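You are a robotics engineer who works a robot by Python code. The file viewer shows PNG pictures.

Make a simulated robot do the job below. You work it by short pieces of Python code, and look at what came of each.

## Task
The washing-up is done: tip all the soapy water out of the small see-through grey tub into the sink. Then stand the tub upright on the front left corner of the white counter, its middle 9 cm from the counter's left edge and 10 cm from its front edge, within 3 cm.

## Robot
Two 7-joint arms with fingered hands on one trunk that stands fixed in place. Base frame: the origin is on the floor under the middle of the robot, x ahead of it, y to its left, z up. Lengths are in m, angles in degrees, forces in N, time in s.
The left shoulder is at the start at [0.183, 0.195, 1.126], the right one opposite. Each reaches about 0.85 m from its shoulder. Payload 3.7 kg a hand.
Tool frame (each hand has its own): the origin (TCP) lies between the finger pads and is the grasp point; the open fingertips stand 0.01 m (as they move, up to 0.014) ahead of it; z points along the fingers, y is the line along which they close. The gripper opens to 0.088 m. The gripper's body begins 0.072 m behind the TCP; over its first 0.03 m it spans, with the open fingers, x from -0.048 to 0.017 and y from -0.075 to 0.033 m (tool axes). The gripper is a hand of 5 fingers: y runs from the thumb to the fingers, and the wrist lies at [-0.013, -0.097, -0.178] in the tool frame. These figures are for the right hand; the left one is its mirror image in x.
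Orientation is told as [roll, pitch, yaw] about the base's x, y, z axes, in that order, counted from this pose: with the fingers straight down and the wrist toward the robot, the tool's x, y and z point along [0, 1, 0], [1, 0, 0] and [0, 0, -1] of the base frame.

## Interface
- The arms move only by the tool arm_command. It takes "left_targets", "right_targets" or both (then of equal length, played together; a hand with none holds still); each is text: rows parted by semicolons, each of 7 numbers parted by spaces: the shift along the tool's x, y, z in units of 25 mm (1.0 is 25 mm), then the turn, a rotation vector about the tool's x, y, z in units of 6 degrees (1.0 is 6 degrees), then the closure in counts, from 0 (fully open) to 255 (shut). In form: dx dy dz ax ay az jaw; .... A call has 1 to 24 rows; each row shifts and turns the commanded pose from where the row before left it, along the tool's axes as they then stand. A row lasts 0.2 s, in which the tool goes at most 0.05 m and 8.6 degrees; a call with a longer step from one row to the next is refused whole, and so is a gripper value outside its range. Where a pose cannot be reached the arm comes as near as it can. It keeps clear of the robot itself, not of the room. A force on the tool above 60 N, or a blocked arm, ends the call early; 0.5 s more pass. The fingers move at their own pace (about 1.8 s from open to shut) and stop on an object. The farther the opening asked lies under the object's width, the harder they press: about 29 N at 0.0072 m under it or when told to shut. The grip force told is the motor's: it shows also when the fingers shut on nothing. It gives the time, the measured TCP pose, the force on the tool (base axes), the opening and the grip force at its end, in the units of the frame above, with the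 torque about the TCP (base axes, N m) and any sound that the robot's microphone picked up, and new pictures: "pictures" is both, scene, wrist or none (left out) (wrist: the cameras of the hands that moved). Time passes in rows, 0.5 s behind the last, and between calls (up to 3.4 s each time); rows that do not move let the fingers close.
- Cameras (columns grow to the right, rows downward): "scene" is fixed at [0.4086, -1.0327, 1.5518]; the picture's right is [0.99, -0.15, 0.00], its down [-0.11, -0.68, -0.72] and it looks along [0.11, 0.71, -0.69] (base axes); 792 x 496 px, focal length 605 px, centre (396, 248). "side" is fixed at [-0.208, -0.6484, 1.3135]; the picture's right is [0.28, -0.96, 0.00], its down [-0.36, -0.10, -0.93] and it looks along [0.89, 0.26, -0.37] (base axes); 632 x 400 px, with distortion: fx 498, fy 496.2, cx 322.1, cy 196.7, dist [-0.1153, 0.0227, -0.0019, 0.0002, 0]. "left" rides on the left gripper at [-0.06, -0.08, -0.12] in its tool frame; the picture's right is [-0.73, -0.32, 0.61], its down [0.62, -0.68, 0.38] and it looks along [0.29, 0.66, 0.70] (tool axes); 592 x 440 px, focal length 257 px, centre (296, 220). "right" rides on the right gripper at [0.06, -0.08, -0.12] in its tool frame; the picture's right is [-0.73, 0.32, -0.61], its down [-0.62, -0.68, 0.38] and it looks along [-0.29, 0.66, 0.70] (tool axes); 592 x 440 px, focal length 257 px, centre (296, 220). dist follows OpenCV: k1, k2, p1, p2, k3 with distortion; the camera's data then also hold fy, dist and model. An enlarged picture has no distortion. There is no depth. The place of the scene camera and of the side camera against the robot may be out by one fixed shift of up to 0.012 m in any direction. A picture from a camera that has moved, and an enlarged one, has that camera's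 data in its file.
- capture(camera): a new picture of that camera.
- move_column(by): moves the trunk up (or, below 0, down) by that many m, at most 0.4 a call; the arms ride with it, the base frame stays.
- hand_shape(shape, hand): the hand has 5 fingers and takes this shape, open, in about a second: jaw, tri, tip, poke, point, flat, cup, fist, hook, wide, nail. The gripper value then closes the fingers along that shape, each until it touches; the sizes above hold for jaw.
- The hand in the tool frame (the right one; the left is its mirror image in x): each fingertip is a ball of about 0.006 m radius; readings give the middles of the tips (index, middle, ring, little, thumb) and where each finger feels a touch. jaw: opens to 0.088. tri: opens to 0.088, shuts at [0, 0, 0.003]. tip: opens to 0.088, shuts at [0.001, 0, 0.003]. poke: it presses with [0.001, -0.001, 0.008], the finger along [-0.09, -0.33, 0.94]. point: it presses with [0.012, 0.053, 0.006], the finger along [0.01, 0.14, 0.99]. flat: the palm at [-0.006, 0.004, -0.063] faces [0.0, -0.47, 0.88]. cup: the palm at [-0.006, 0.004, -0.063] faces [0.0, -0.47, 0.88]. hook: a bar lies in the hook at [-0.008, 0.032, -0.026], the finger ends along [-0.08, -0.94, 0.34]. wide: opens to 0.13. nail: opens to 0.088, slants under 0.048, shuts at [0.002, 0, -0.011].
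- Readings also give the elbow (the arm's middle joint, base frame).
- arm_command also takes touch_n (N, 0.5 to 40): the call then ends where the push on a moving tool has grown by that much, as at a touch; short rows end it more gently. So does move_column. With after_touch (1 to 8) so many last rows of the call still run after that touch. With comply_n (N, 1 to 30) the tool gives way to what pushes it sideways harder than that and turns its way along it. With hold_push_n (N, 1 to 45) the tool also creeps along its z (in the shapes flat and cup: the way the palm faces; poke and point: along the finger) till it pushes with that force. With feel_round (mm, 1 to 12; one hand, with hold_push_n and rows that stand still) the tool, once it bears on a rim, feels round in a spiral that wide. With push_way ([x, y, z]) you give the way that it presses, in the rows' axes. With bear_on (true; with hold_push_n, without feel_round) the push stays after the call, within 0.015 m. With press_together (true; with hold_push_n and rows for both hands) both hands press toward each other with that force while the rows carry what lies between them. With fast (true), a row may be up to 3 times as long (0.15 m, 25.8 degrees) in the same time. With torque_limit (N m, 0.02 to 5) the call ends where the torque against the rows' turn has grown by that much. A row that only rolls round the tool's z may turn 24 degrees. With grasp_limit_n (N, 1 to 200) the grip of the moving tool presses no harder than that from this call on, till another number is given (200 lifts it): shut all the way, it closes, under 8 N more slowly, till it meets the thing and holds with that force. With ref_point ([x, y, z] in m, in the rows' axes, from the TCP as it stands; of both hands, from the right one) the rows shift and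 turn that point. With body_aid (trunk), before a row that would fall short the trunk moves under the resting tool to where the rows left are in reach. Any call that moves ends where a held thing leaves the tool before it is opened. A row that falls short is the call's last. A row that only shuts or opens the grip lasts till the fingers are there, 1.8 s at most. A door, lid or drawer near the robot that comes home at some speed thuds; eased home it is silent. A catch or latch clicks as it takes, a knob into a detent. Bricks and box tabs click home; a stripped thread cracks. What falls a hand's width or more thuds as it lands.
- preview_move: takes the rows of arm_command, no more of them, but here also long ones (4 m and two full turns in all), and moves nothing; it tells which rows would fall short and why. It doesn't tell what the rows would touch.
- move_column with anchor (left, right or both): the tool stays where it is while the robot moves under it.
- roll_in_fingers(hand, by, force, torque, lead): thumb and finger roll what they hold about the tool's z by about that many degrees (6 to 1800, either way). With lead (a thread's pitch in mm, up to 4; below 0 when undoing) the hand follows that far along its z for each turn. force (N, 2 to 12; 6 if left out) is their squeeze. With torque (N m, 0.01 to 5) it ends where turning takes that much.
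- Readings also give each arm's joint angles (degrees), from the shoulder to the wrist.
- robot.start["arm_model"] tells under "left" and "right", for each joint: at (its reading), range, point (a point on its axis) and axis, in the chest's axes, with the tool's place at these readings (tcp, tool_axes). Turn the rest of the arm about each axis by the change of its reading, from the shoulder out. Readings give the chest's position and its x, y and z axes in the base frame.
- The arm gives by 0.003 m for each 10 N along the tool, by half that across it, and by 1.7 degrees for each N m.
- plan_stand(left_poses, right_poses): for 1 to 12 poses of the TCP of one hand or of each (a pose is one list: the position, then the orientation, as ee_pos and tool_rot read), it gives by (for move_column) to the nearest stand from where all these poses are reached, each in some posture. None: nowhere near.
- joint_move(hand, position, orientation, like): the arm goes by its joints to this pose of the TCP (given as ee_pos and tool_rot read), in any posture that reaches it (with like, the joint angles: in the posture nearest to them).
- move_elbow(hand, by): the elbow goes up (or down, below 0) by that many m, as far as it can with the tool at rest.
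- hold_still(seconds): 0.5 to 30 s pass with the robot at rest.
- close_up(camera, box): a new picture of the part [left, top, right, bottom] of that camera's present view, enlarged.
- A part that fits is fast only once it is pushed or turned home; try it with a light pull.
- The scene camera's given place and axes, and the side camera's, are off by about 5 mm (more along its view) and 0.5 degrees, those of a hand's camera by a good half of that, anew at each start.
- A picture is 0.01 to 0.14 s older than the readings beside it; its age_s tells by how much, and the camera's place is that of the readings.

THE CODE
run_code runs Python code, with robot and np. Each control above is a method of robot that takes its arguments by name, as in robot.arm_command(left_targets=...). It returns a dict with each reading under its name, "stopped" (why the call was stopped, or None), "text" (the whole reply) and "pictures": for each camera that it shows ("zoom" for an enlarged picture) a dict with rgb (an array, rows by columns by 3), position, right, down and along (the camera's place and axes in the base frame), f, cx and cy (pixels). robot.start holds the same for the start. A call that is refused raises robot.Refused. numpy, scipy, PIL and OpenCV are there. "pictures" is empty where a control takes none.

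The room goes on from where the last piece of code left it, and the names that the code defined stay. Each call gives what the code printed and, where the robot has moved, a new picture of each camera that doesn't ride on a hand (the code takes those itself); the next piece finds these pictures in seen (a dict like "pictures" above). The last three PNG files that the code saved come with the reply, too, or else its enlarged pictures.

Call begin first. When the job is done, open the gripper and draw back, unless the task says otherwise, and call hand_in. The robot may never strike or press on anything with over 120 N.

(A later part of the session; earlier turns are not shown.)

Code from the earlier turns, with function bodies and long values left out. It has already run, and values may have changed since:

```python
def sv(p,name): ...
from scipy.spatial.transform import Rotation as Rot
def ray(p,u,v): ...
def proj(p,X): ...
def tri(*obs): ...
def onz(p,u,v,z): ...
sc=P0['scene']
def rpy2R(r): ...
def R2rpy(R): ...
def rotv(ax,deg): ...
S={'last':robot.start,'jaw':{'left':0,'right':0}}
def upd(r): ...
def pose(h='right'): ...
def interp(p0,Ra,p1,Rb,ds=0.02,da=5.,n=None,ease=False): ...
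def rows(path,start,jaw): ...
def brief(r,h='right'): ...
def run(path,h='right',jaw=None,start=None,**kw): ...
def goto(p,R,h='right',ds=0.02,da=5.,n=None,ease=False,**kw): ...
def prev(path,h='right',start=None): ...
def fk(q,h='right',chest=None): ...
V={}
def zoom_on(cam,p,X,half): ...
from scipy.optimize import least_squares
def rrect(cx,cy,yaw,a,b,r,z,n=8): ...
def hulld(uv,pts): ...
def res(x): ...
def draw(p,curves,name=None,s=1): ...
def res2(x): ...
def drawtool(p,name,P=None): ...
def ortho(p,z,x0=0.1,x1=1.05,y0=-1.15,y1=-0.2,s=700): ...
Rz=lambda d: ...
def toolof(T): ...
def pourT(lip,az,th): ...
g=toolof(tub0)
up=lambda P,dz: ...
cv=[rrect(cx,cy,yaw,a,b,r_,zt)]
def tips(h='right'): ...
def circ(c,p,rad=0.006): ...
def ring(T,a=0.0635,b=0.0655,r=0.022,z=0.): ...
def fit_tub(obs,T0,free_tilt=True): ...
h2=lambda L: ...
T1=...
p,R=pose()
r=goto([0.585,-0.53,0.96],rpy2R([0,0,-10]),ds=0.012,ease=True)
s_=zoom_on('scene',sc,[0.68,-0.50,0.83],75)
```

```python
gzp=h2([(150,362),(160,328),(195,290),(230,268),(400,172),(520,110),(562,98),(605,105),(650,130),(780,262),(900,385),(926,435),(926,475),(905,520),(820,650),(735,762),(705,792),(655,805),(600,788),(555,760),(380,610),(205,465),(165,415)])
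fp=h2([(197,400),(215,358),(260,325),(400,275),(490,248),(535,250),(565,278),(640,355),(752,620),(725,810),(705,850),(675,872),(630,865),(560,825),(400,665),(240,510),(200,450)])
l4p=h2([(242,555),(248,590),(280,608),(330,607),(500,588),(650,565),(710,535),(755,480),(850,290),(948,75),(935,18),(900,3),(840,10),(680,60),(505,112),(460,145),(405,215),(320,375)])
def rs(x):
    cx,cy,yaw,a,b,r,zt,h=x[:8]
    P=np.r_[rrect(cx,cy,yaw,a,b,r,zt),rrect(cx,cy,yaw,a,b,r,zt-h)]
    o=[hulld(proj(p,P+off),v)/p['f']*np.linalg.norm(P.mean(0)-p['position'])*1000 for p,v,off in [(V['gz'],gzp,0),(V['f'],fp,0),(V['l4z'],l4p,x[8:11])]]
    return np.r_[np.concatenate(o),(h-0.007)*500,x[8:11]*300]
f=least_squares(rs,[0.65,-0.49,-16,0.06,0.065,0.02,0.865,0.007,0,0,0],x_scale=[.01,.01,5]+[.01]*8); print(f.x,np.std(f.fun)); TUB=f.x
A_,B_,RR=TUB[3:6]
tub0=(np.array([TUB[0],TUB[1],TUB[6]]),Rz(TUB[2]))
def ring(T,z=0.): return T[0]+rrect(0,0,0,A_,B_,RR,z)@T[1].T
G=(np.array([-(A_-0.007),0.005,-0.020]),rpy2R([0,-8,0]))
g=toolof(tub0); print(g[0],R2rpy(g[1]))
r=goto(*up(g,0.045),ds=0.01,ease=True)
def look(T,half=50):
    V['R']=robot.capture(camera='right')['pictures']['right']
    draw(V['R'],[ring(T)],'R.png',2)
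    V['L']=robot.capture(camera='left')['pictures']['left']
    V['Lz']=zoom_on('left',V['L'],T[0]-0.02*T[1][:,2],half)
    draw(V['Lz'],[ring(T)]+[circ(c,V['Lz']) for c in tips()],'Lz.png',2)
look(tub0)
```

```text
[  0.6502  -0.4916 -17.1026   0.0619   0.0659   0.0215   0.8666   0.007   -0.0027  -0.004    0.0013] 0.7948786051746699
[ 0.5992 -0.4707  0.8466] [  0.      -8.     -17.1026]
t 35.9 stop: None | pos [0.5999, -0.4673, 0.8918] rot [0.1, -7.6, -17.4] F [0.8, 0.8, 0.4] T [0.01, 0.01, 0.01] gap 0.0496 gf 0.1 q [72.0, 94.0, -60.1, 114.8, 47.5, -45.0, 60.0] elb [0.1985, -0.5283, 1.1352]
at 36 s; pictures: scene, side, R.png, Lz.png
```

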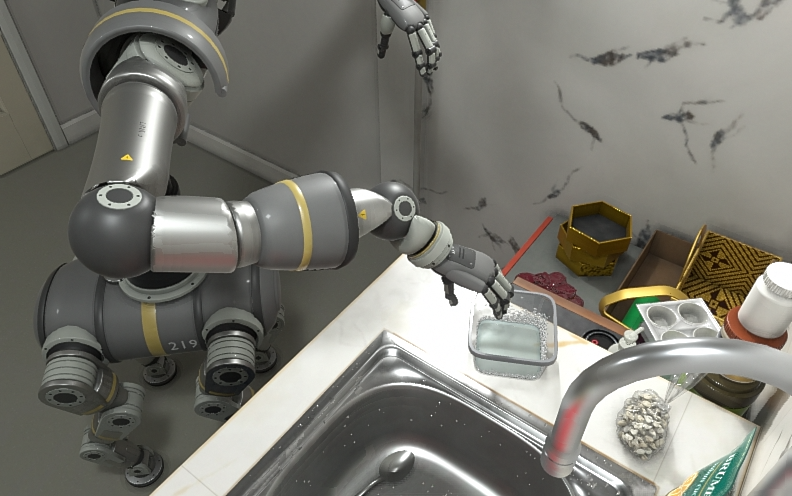

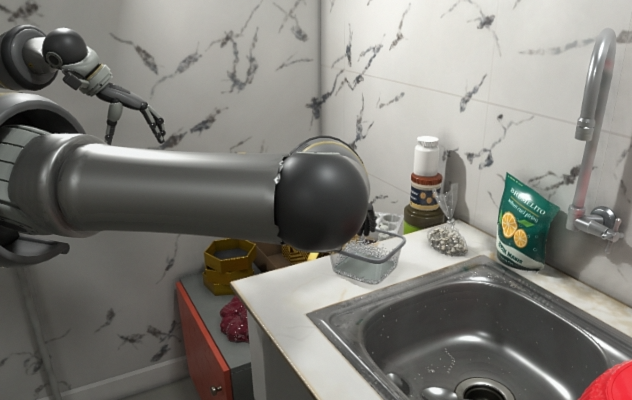

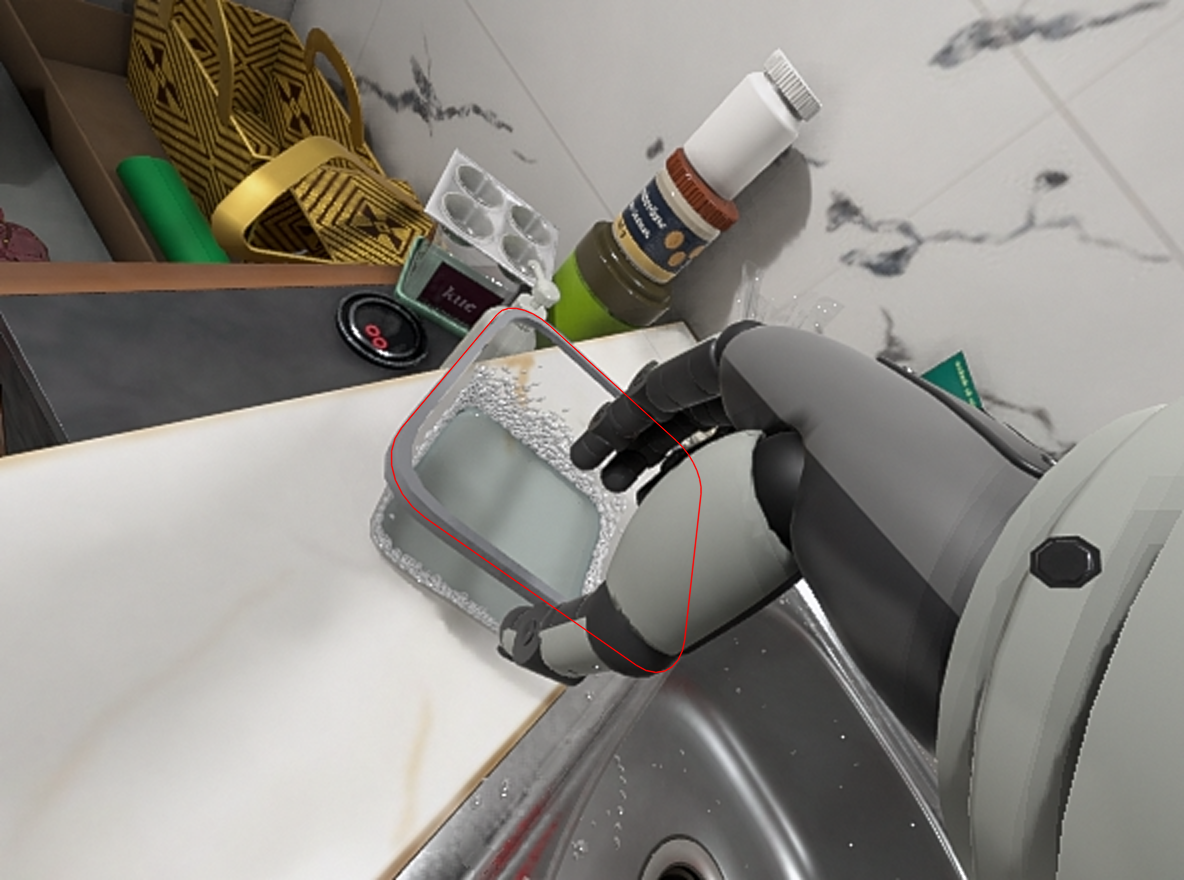

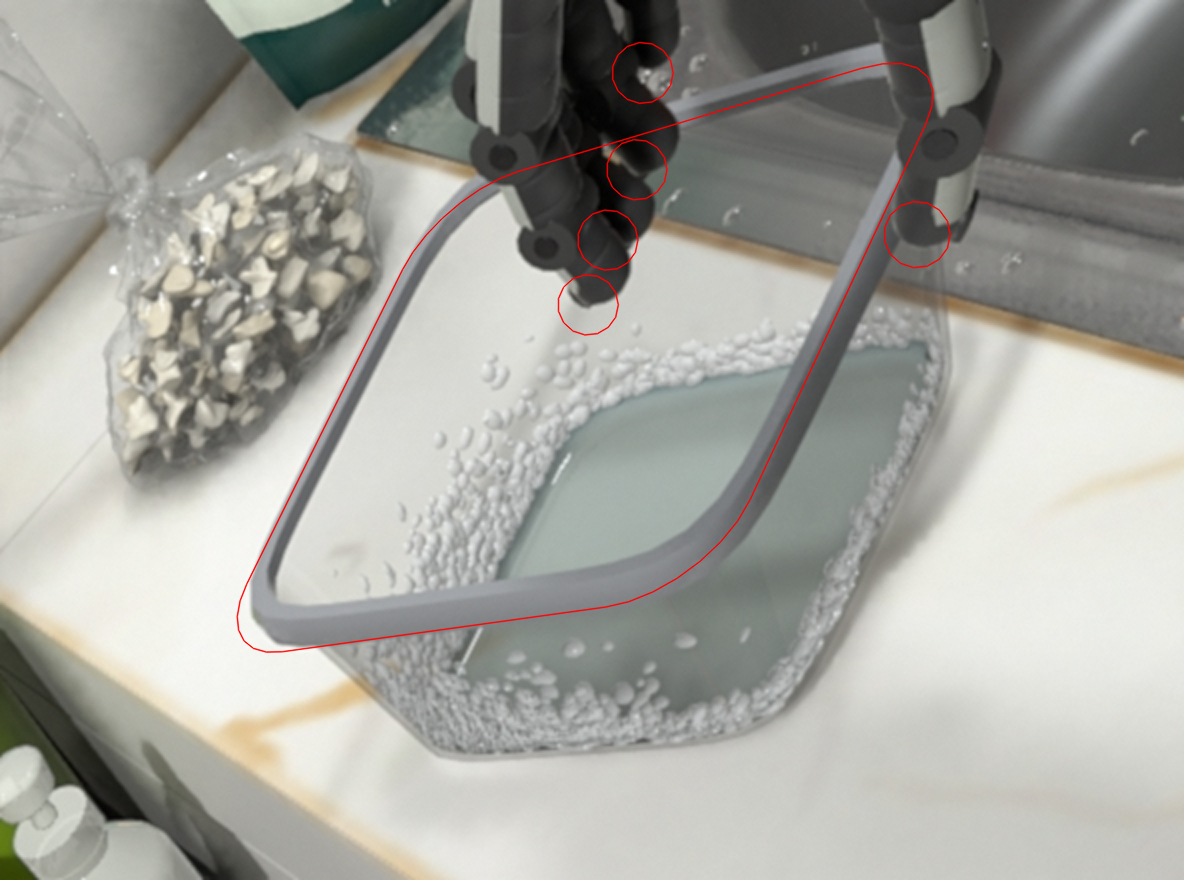

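```python
r=goto(*g,ds=0.005,touch_n=2.5)
look(tub0)
```

```text
t 38.3 stop: None | pos [0.5994, -0.4726, 0.8449] rot [-0.2, -8.2, -16.8] F [-0.4, -0.3, -0.5] T [0.02, 0.01, -0.05] gap 0.0496 gf 0.0 q [68.1, 91.8, -63.8, 112.1, 38.2, -39.8, 66.3] elb [0.2034, -0.5291, 1.123]
at 38 s; pictures: scene, side, R.png, Lz.png
```

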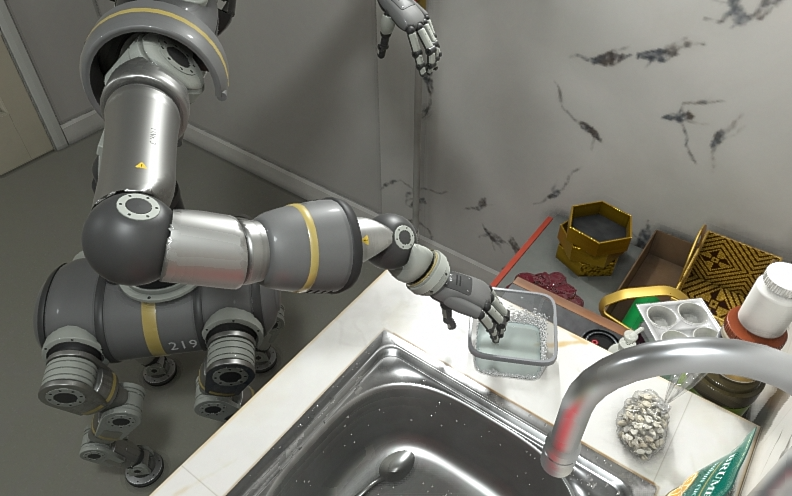

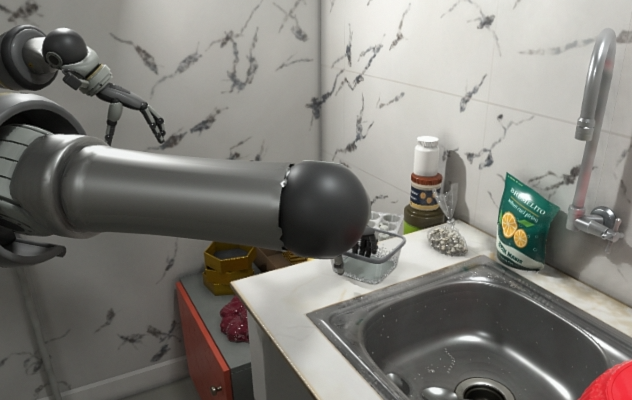

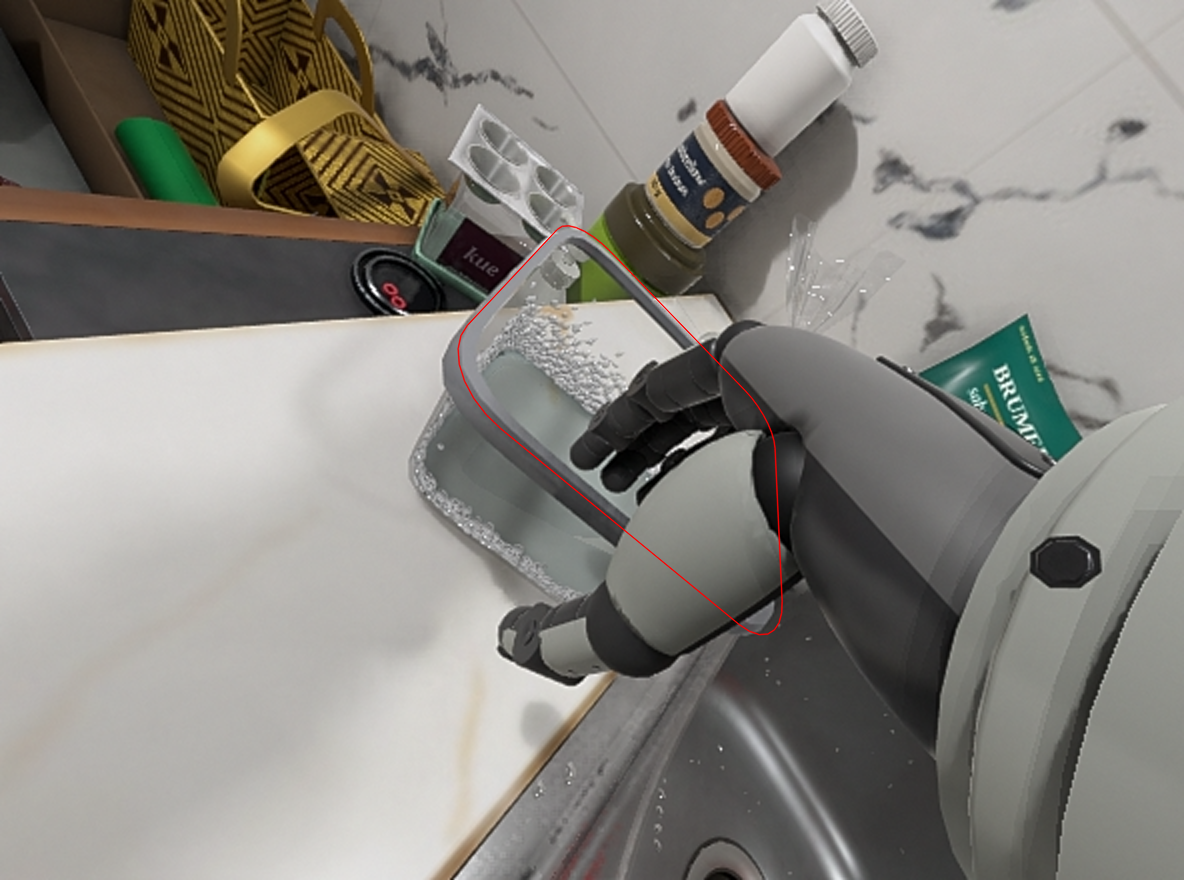

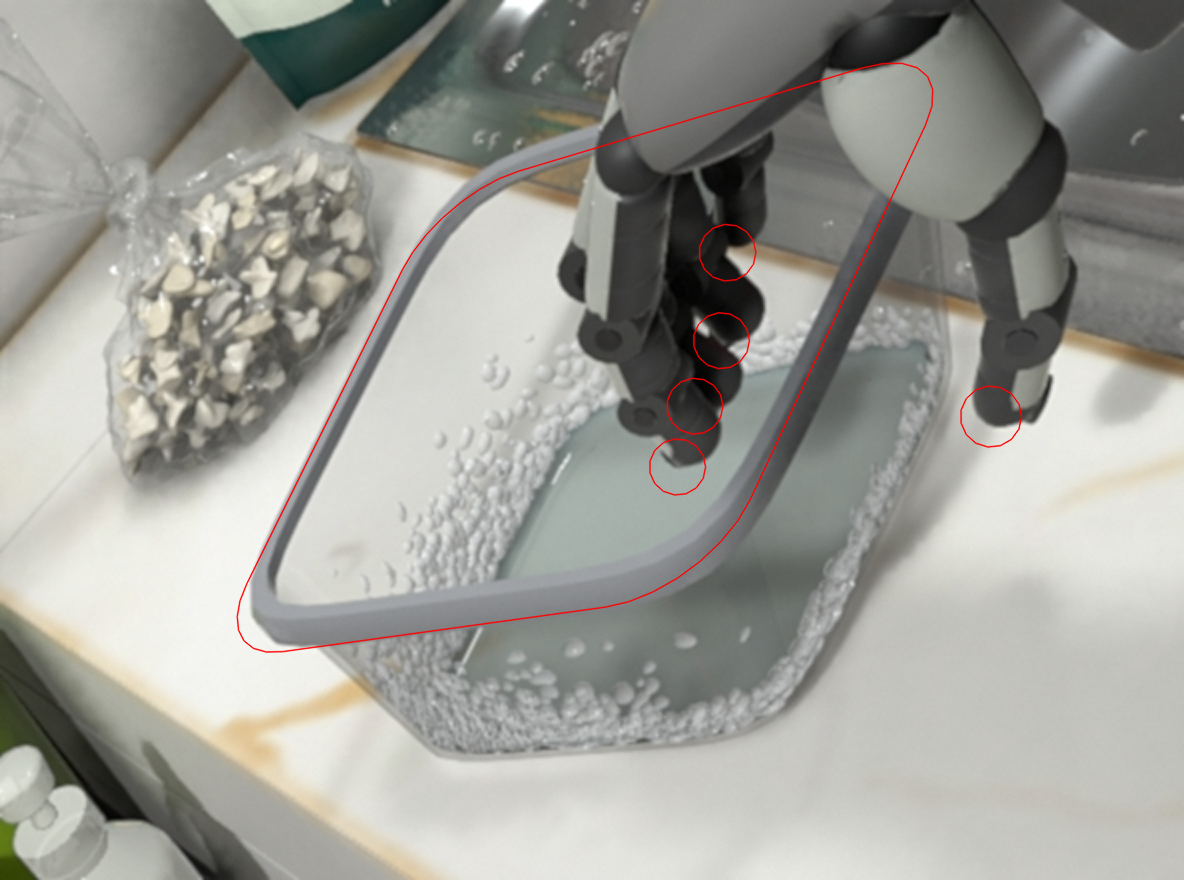

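```python
r=upd(robot.hold_still(seconds=2)); brief(r); F0=np.array(r['right_contact_force']);T0=np.array(r['right_ft_torque'])
js=[140,165,190,205,220,232,244,255,255,255]
r=upd(robot.arm_command(right_targets='; '.join('0 0 0 0 0 0 %d'%j for j in js))); S['jaw']['right']=255
print('\n'.join(l for l in r['text'].split('\n') if not l.startswith('left')))
look(tub0)
```

```text
t 40.3 stop: None | pos [0.5996, -0.4724, 0.8452] rot [-0.1, -8.2, -16.8] F [0.2, 0.9, 0.6] T [-0.02, 0.0, 0.0] gap 0.0496 gf 0.0 q [68.1, 91.8, -63.7, 112.1, 38.2, -39.8, 66.3] elb [0.2034, -0.5291, 1.123]
time: 44.1
right_ee_pos: [0.5986, -0.4731, 0.8465]
right_tool_rot: [-0.1, -8.3, -16.8]
right_contact_force: [0.9, 0.5, 0.6]
right_mean force: [0.05, 0.04, 0.18]
right_ft_torque: [-0.02, -0.03, 0.03]
right_finger_gap: 0.0051
right_grasp_force: 29.0
right_shape: jaw
right_fingertips: [[0.0051, 0.0072, 0.0031], [-0.009, 0.0068, 0.002], [-0.0229, 0.0059, 0.0], [-0.0359, 0.0073, -0.0095], [0.0007, -0.0034, -0.0001]]
right_touch: [[0.0046, 0.0036, 0.0035], [-0.0084, 0.0039, 0.0019], [-0.0228, 0.0022, -0.0002], [-0.0357, 0.0033, -0.0099], [0.0005, 0.001, 0.0003]]
right_joint angles: [68.1, 91.8, -63.7, 112.1, 38.1, -39.7, 66.4]
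right_elbow: [0.2034, -0.5291, 1.123]
right joints allow a turn about the tool's z of: [130.0, -20.0]
trunk travel left (down, up): [-0.15, 0.265]
chest position: [0.165, 0.0003, 1.135]
chest axes: [[0.8929, 0.0, -0.4502], [0.0, 1.0, 0.0], [0.4502, 0.0, 0.8929]]
at 44 s; pictures: scene, side, R.png, Lz.png
```

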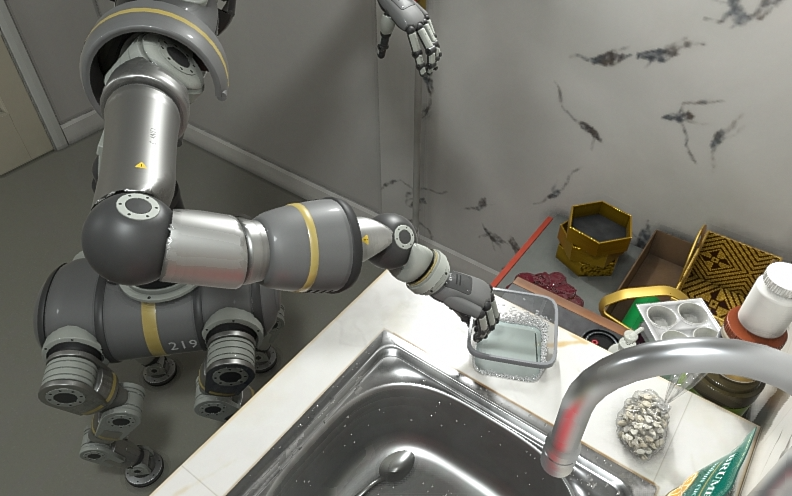

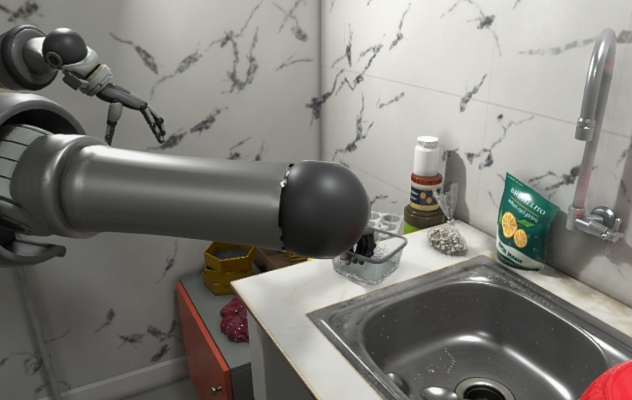

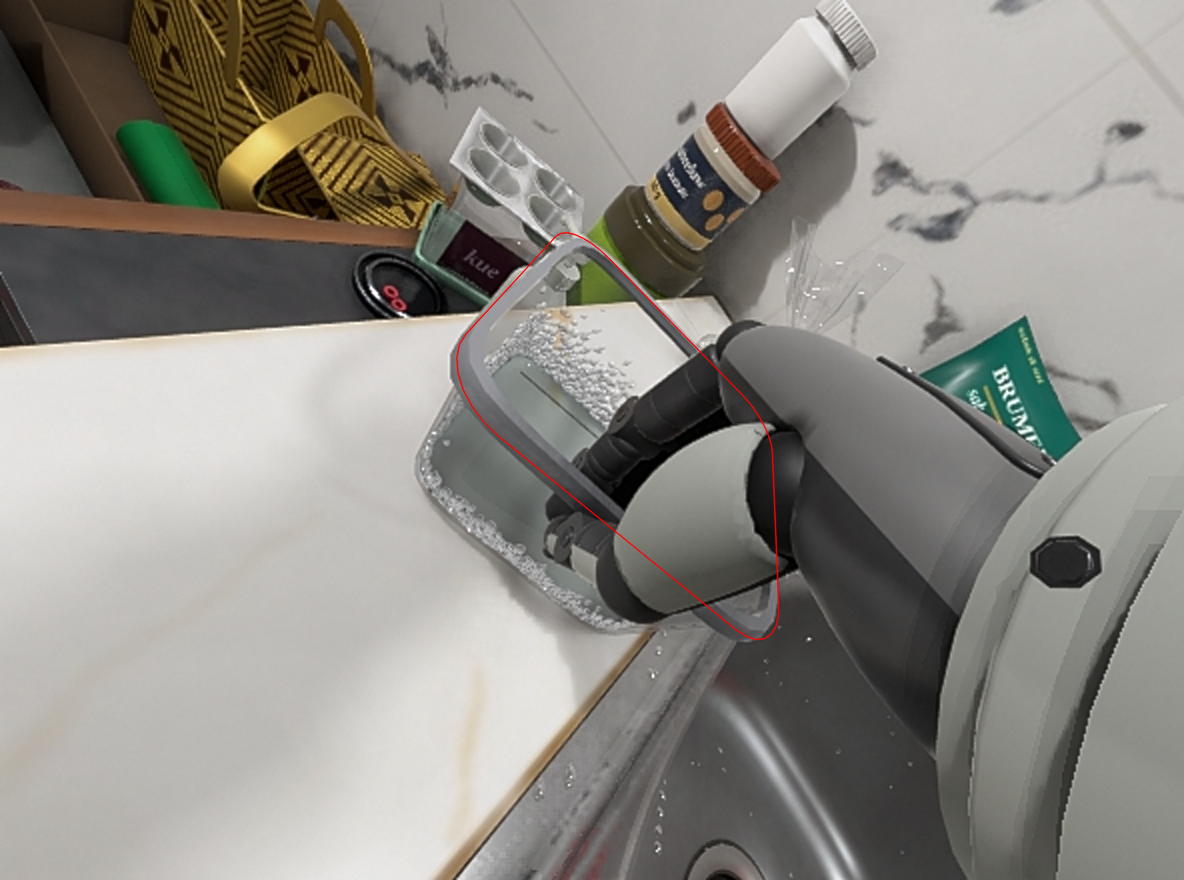

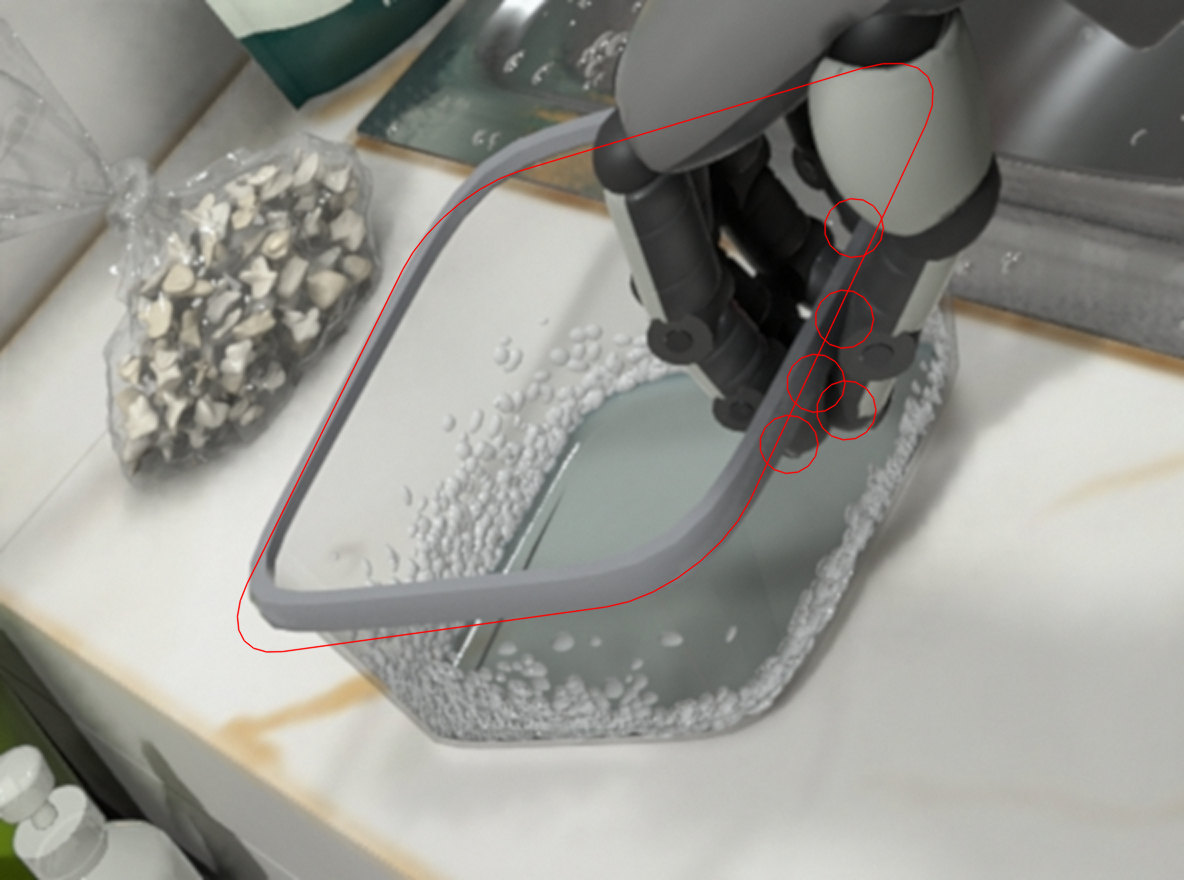

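```python
Pg=pose(); 
Grel=(tub0[1].T@(Pg[0]-tub0[0]),tub0[1].T@Pg[1])
def tubof(P=None):
    p,R=P or pose(); Rt=R@Grel[1].T; return (p-Rt@Grel[0],Rt)
r=goto(*up(Pg,0.025),n=10,ease=True)
r=upd(robot.hold_still(seconds=2)); print('\n'.join(l for l in r['text'].split('\n') if not l.startswith('left')))
look(tubof())
s_=zoom_on('scene',sc,tubof()[0],65); sv(s_,'s.png')
```

```text
t 46.5 stop: None | pos [0.5999, -0.4731, 0.8715] rot [-0.2, -8.2, -16.7] F [0.9, -0.6, 0.7] T [0.01, -0.02, -0.06] gap 0.0039 gf 29.1 q [69.4, 93.4, -61.3, 113.6, 43.1, -41.9, 62.6] elb [0.1974, -0.5299, 1.1299]
time: 48.5
right_ee_pos: [0.5999, -0.4731, 0.8714]
right_tool_rot: [-0.2, -8.2, -16.8]
right_contact_force: [0.1, -0.5, -0.4]
right_mean force: [-0.39, -0.03, -0.39]
right_ft_torque: [0.02, 0.0, 0.02]
right_finger_gap: 0.0044
right_grasp_force: 28.6
right_shape: jaw
right_fingertips: [[0.0038, 0.0073, 0.0033], [-0.0078, 0.0055, 0.0014], [-0.0225, 0.0055, 0.0005], [-0.0354, 0.0055, -0.0098], [0.0022, -0.0015, -0.0003]]
right_touch: [[0.0047, 0.0049, 0.0011], [-0.007, 0.0036, -0.0002], [-0.0218, 0.0002, -0.0013], [-0.0361, 0.0026, -0.0113], [0.0005, 0.0009, 0.0004]]
right_joint angles: [69.4, 93.4, -61.3, 113.6, 43.1, -41.9, 62.7]
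right_elbow: [0.1974, -0.5299, 1.1299]
trunk travel left (down, up): [-0.15, 0.265]
chest position: [0.165, 0.0003, 1.135]
chest axes: [[0.8929, 0.0, -0.4503], [0.0, 1.0, 0.0], [0.4503, 0.0, 0.8929]]
at 49 s; pictures: scene, side, R.png, Lz.png, s.png
```

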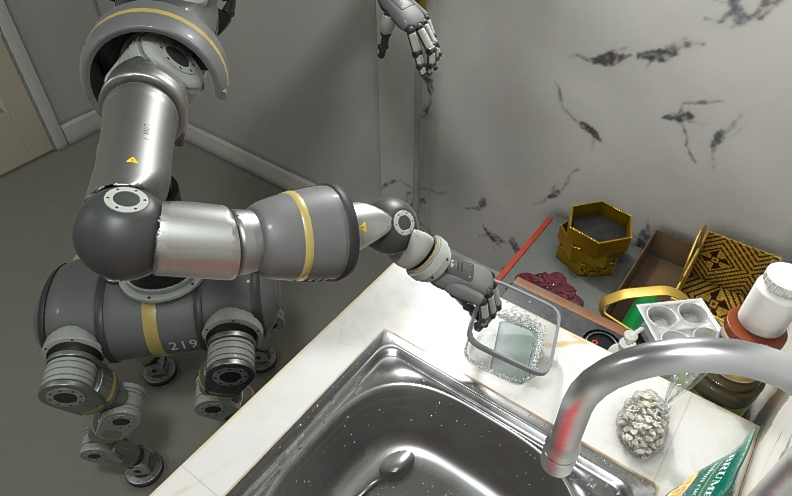

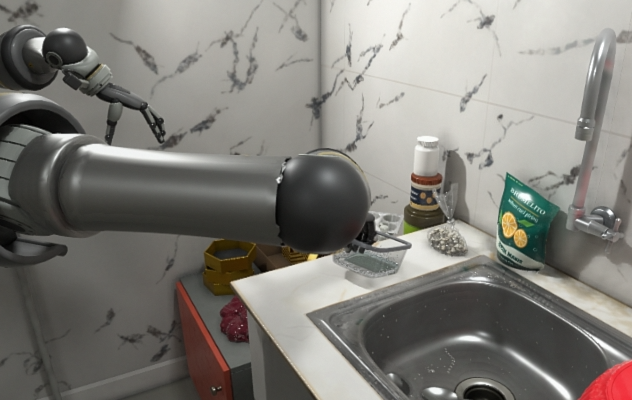

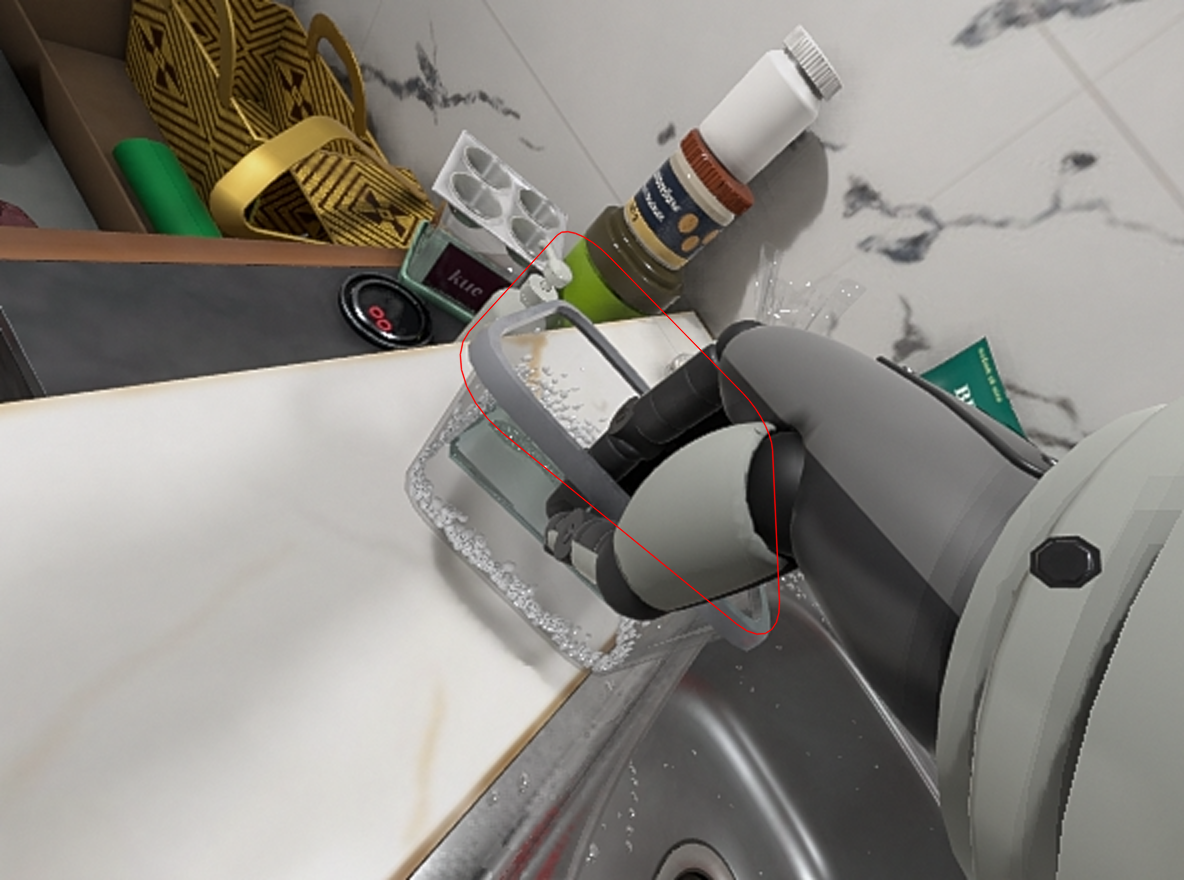

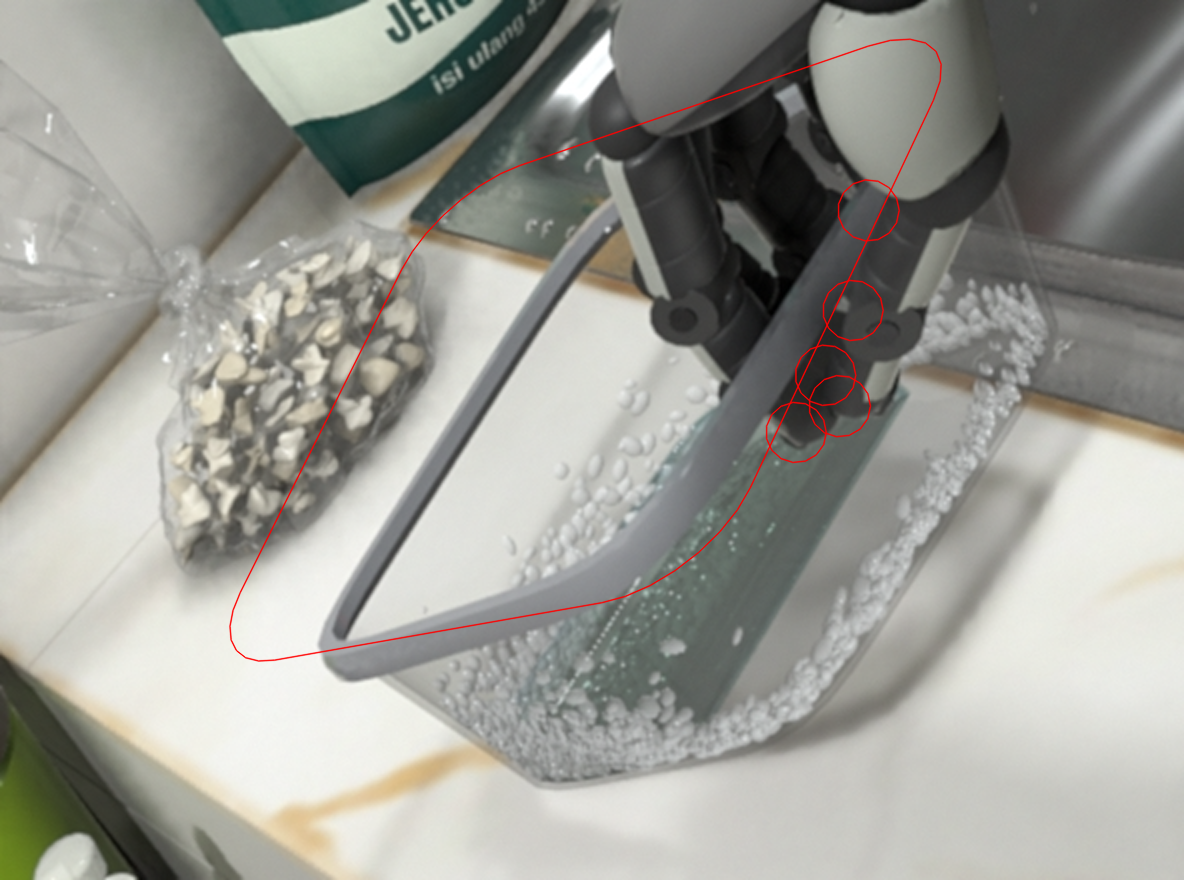

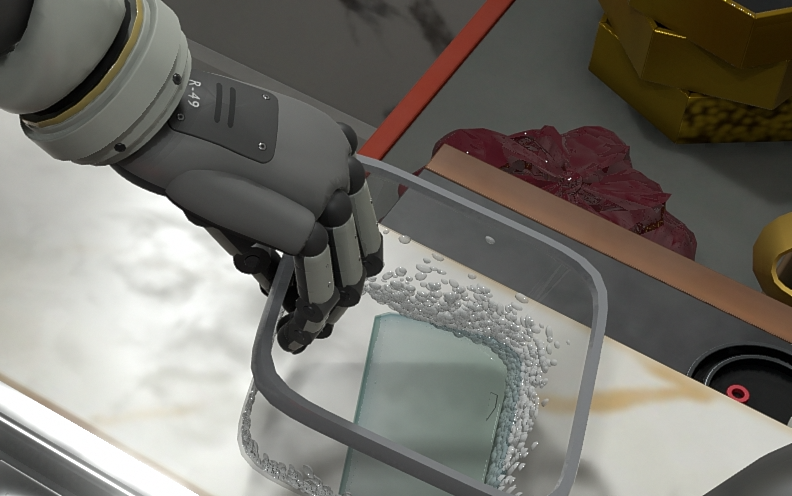

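```python
LOFF=np.array([-0.0027,-0.004,0.0013])
def shifted(p,off): q=dict(p); q['position']=np.array(p['position'])-off; return q
T2=fit_tub([(V['R'],h2([(469,350),(478,333),(500,317),(535,303),(560,299),(585,312),(640,380),(772,600),(770,630),(750,650),(722,635),(560,475),(500,415),(475,375)]),1),
 (shifted(V['Lz'],LOFF),h2([(320,640),(325,665),(345,681),(380,674),(500,640),(620,600),(345,590),(450,425),(560,262),(610,205)]),1)],tubof())
print('rel',Rot.from_matrix(tubof()[1].T@T2[1]).as_rotvec(degrees=True), 'lowest',(T2[0]+rrect(0,0,0,0.049,0.052,0.015,-0.068)@T2[1].T)[:,2].min())
p,R=pose()
R2=Rz(-17)@rotv([0,1,0],-10)@Rz(17)@R
r=goto(p+[0,0,0.015],R2,n=12,ease=True)
r=upd(robot.hold_still(seconds=2)); print('\n'.join(l for l in r['text'].split('\n') if not l.startswith('left')))
look(T2)
```

```text
tub [ 0.6498 -0.5     0.877 ] rpy [ -0.7262  15.6574 -27.9149] rms mm 1.0503637207549406
rel [  0.8636  15.5884 -10.6165] lowest 0.7978093661692961
t 51.2 stop: None | pos [0.6005, -0.4722, 0.8841] rot [0.0, -18.2, -16.8] F [-0.3, -0.7, -0.4] T [0.04, 0.08, 0.03] gap 0.005 gf 28.6 q [69.3, 96.8, -65.4, 118.2, 22.2, -37.6, 81.5] elb [0.1828, -0.5284, 1.1457]
time: 53.2
right_ee_pos: [0.6005, -0.4723, 0.8843]
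right_tool_rot: [-0.1, -18.2, -16.8]
right_contact_force: [0.5, 0.1, -1.3]
right_mean force: [-0.04, 0.07, -0.82]
right_ft_torque: [0.02, 0.06, 0.01]
right_finger_gap: 0.005
right_grasp_force: 28.9
right_shape: jaw
right_fingertips: [[0.0049, 0.0073, 0.0028], [-0.0078, 0.0055, 0.0014], [-0.023, 0.0046, 0.0011], [-0.0344, 0.0067, -0.0095], [0.0011, -0.0025, 0.0006]]
right_touch: [[0.0058, 0.0044, 0.0016], [-0.0069, 0.0036, 0.0001], [-0.0222, 0.0008, -0.0011], [-0.0347, 0.0032, -0.0115], [0.0018, 0.0013, 0.0008]]
right_joint angles: [69.3, 96.8, -65.4, 118.2, 22.2, -37.6, 81.5]
right_elbow: [0.1828, -0.5284, 1.1457]
trunk travel left (down, up): [-0.15, 0.265]
chest position: [0.165, 0.0002, 1.135]
chest axes: [[0.8929, 0.0, -0.4503], [0.0, 1.0, 0.0001], [0.4503, 0.0, 0.8929]]
at 53 s; pictures: scene, side, R.png, Lz.png
```

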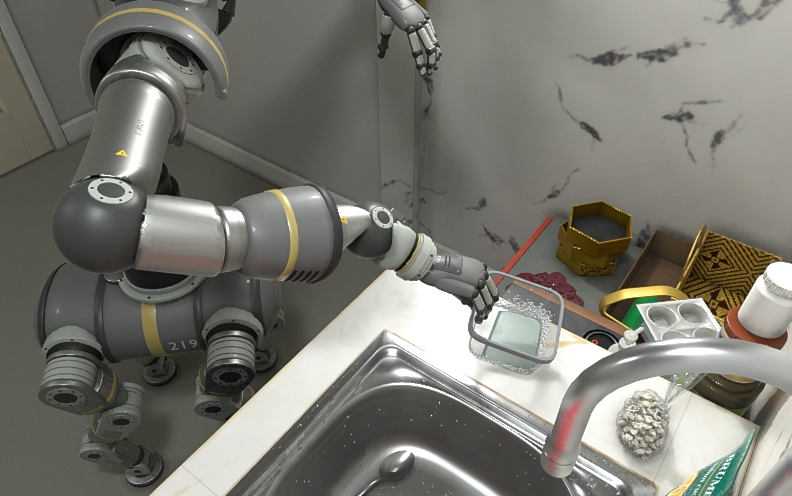

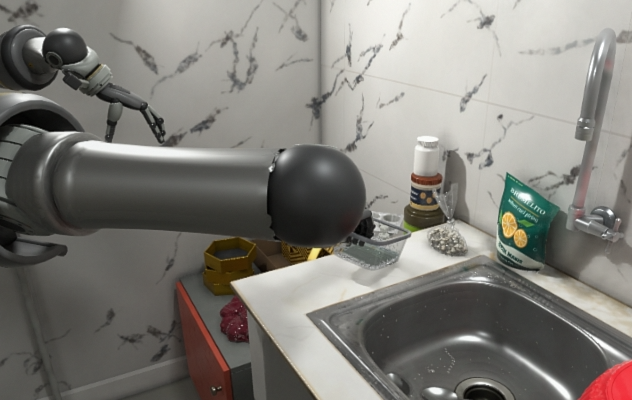

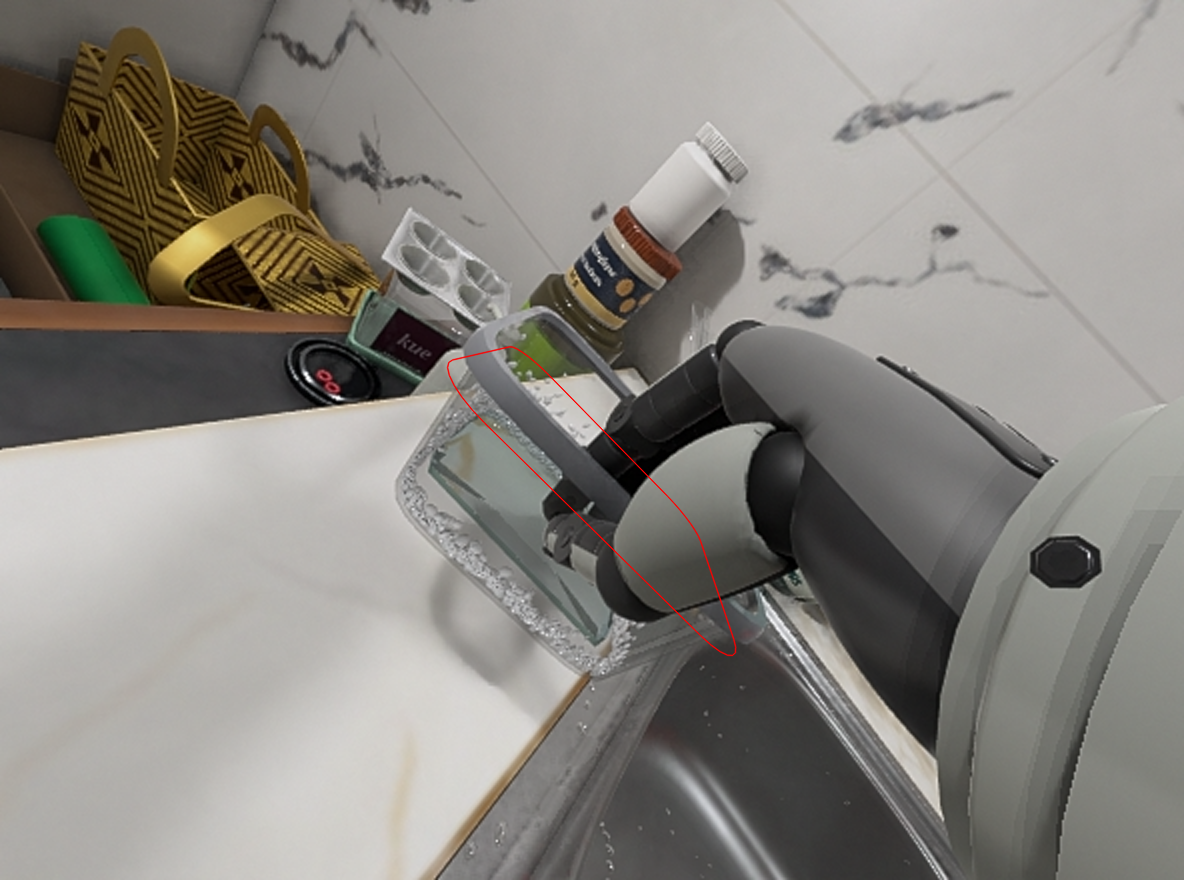

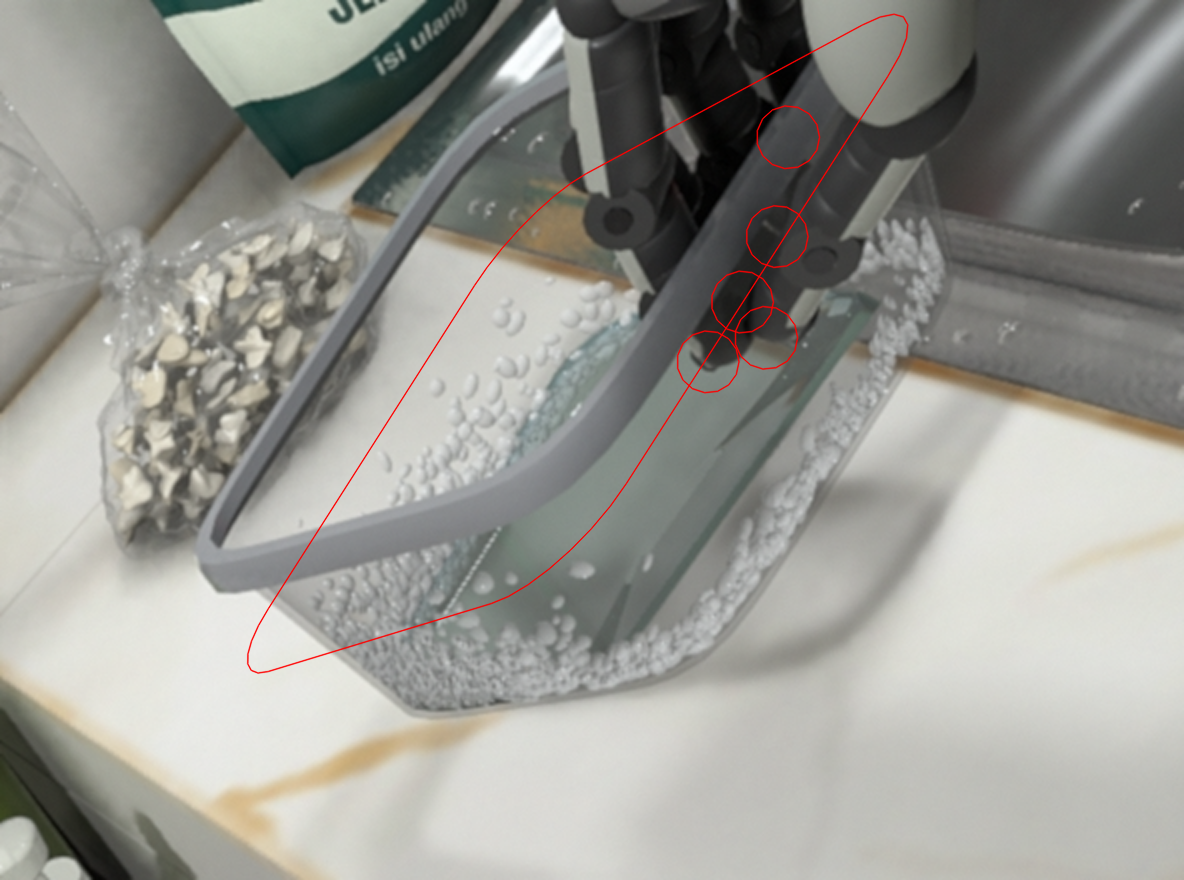

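```python
T3=fit_tub([(V['R'],h2([(463,355),(472,335),(495,320),(530,306),(553,310),(575,330),(632,388),(766,600),(764,628),(742,648),(715,632),(560,480),(497,420),(470,380)]),1),
 (shifted(V['Lz'],LOFF),h2([(196,550),(200,572),(218,592),(260,589),(400,560),(520,530),(215,508),(330,325),(440,160),(480,115),(560,66)]),1)],T2)
p,R=pose()
print('rel',Rot.from_matrix(tubof()[1].T@T3[1]).as_rotvec(degrees=True), 'lowest',(T3[0]+rrect(0,0,0,0.049,0.052,0.015,-0.068)@T3[1].T)[:,2].min())
Grel0=Grel
Grel=(T3[1].T@(p-T3[0]),T3[1].T@R); G=Grel; print(G[0],R2rpy(G[1]))
draw(V['R'],[ring(T3)],'R.png',2); draw(shifted(V['Lz'],LOFF),[ring(T3)],'Lz.png',2)
LIP=np.array([A_-0.010,-(B_-0.010),0.])
def body(T): return np.r_[ring(T),T[0]+rrect(0,0,0,0.049,0.052,0.015,-0.068)@T[1].T]
seq=[(0.90,-105,8),(0.88,-115,25),(0.85,-130,45),(0.82,-140,60),(0.80,-148,80),(0.80,-155,100),(0.82,-160,120),(0.85,-160,135)]
path=[up(pose(),0.03)]+[toolof(pourT([0.51,-0.71,z],az,th)) for z,az,th in seq]
for P in path:
    p,R=P; print(p,R2rpy(R),'wrist',p+R@np.array([-0.013,-0.097,-0.178]),'axis',R@np.array([0,.6,.8]),'low %.3f'%body(tubof(P))[:,2].min())
r=prev(path)
```

```text
tub [ 0.6501 -0.4987  0.8963] rpy [  0.789    9.1998 -25.1352] rms mm 0.7640490656886647
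rel [ 0.6789 19.0087 -8.205 ] lowest 0.8208846243369912
[-0.0534  0.0026 -0.0209] [ -2.4707 -27.1713   9.3159]
[ 0.6005 -0.4723  0.9143] [ -0.1 -18.2 -16.8] wrist [ 0.4554 -0.4417  1.0531] axis [ 0.7845 -0.2383 -0.5726] low 0.851
[ 0.5084 -0.5878  0.8954] [  4.5489 -22.3328 -53.6288] wrist [ 0.3937 -0.4776  1.0218] axis [ 0.5599 -0.6533 -0.5097] low 0.834
[ 0.5281 -0.5928  0.91  ] [ 18.014  -11.2186 -67.5501] wrist [ 0.4171 -0.5009  1.0533] axis [ 0.5099 -0.5863 -0.6295] low 0.823
[ 0.5468 -0.6146  0.9171] [ 32.6221   2.5245 -83.6714] wrist [ 0.4305 -0.5363  1.0642] axis [ 0.4915 -0.5187 -0.6996] low 0.810
[ 0.5469 -0.6357  0.9099] [ 43.6891  12.7732 -92.1879] wrist [ 0.4173 -0.5626  1.0481] axis [ 0.5347 -0.478  -0.6968] low 0.796
[ 0.5269 -0.6603  0.9105] [ 60.0064  25.5795 -94.7617] wrist [ 0.3713 -0.5932  1.0224] axis [ 0.6599 -0.4248 -0.6198] low 0.795
[ 0.4964 -0.6798  0.9177] [ 79.8512  36.1824 -91.4569] wrist [ 0.3207 -0.6079  0.99  ] axis [ 0.777 -0.421 -0.468] low 0.795
[ 0.4612 -0.6925  0.9308] [104.4606  42.6677 -80.6588] wrist [ 0.2765 -0.6114  0.9546] axis [ 0.858  -0.4432 -0.2598] low 0.816
[ 0.4356 -0.7018  0.9467] [125.03    43.6183 -66.5119] wrist [ 0.2497 -0.6211  0.9319] axis [ 0.9002 -0.4278 -0.0815] low 0.846
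every row is in reach
right fingertips at the last pose, as now bent (base frame): [[0.438, -0.711, 0.947], [0.44, -0.7, 0.94], [0.444, -0.688, 0.931], [0.438, -0.68, 0.918], [0.434, -0.701, 0.95]]
at 53 s; pictures: scene, side, R.png, Lz.png
```

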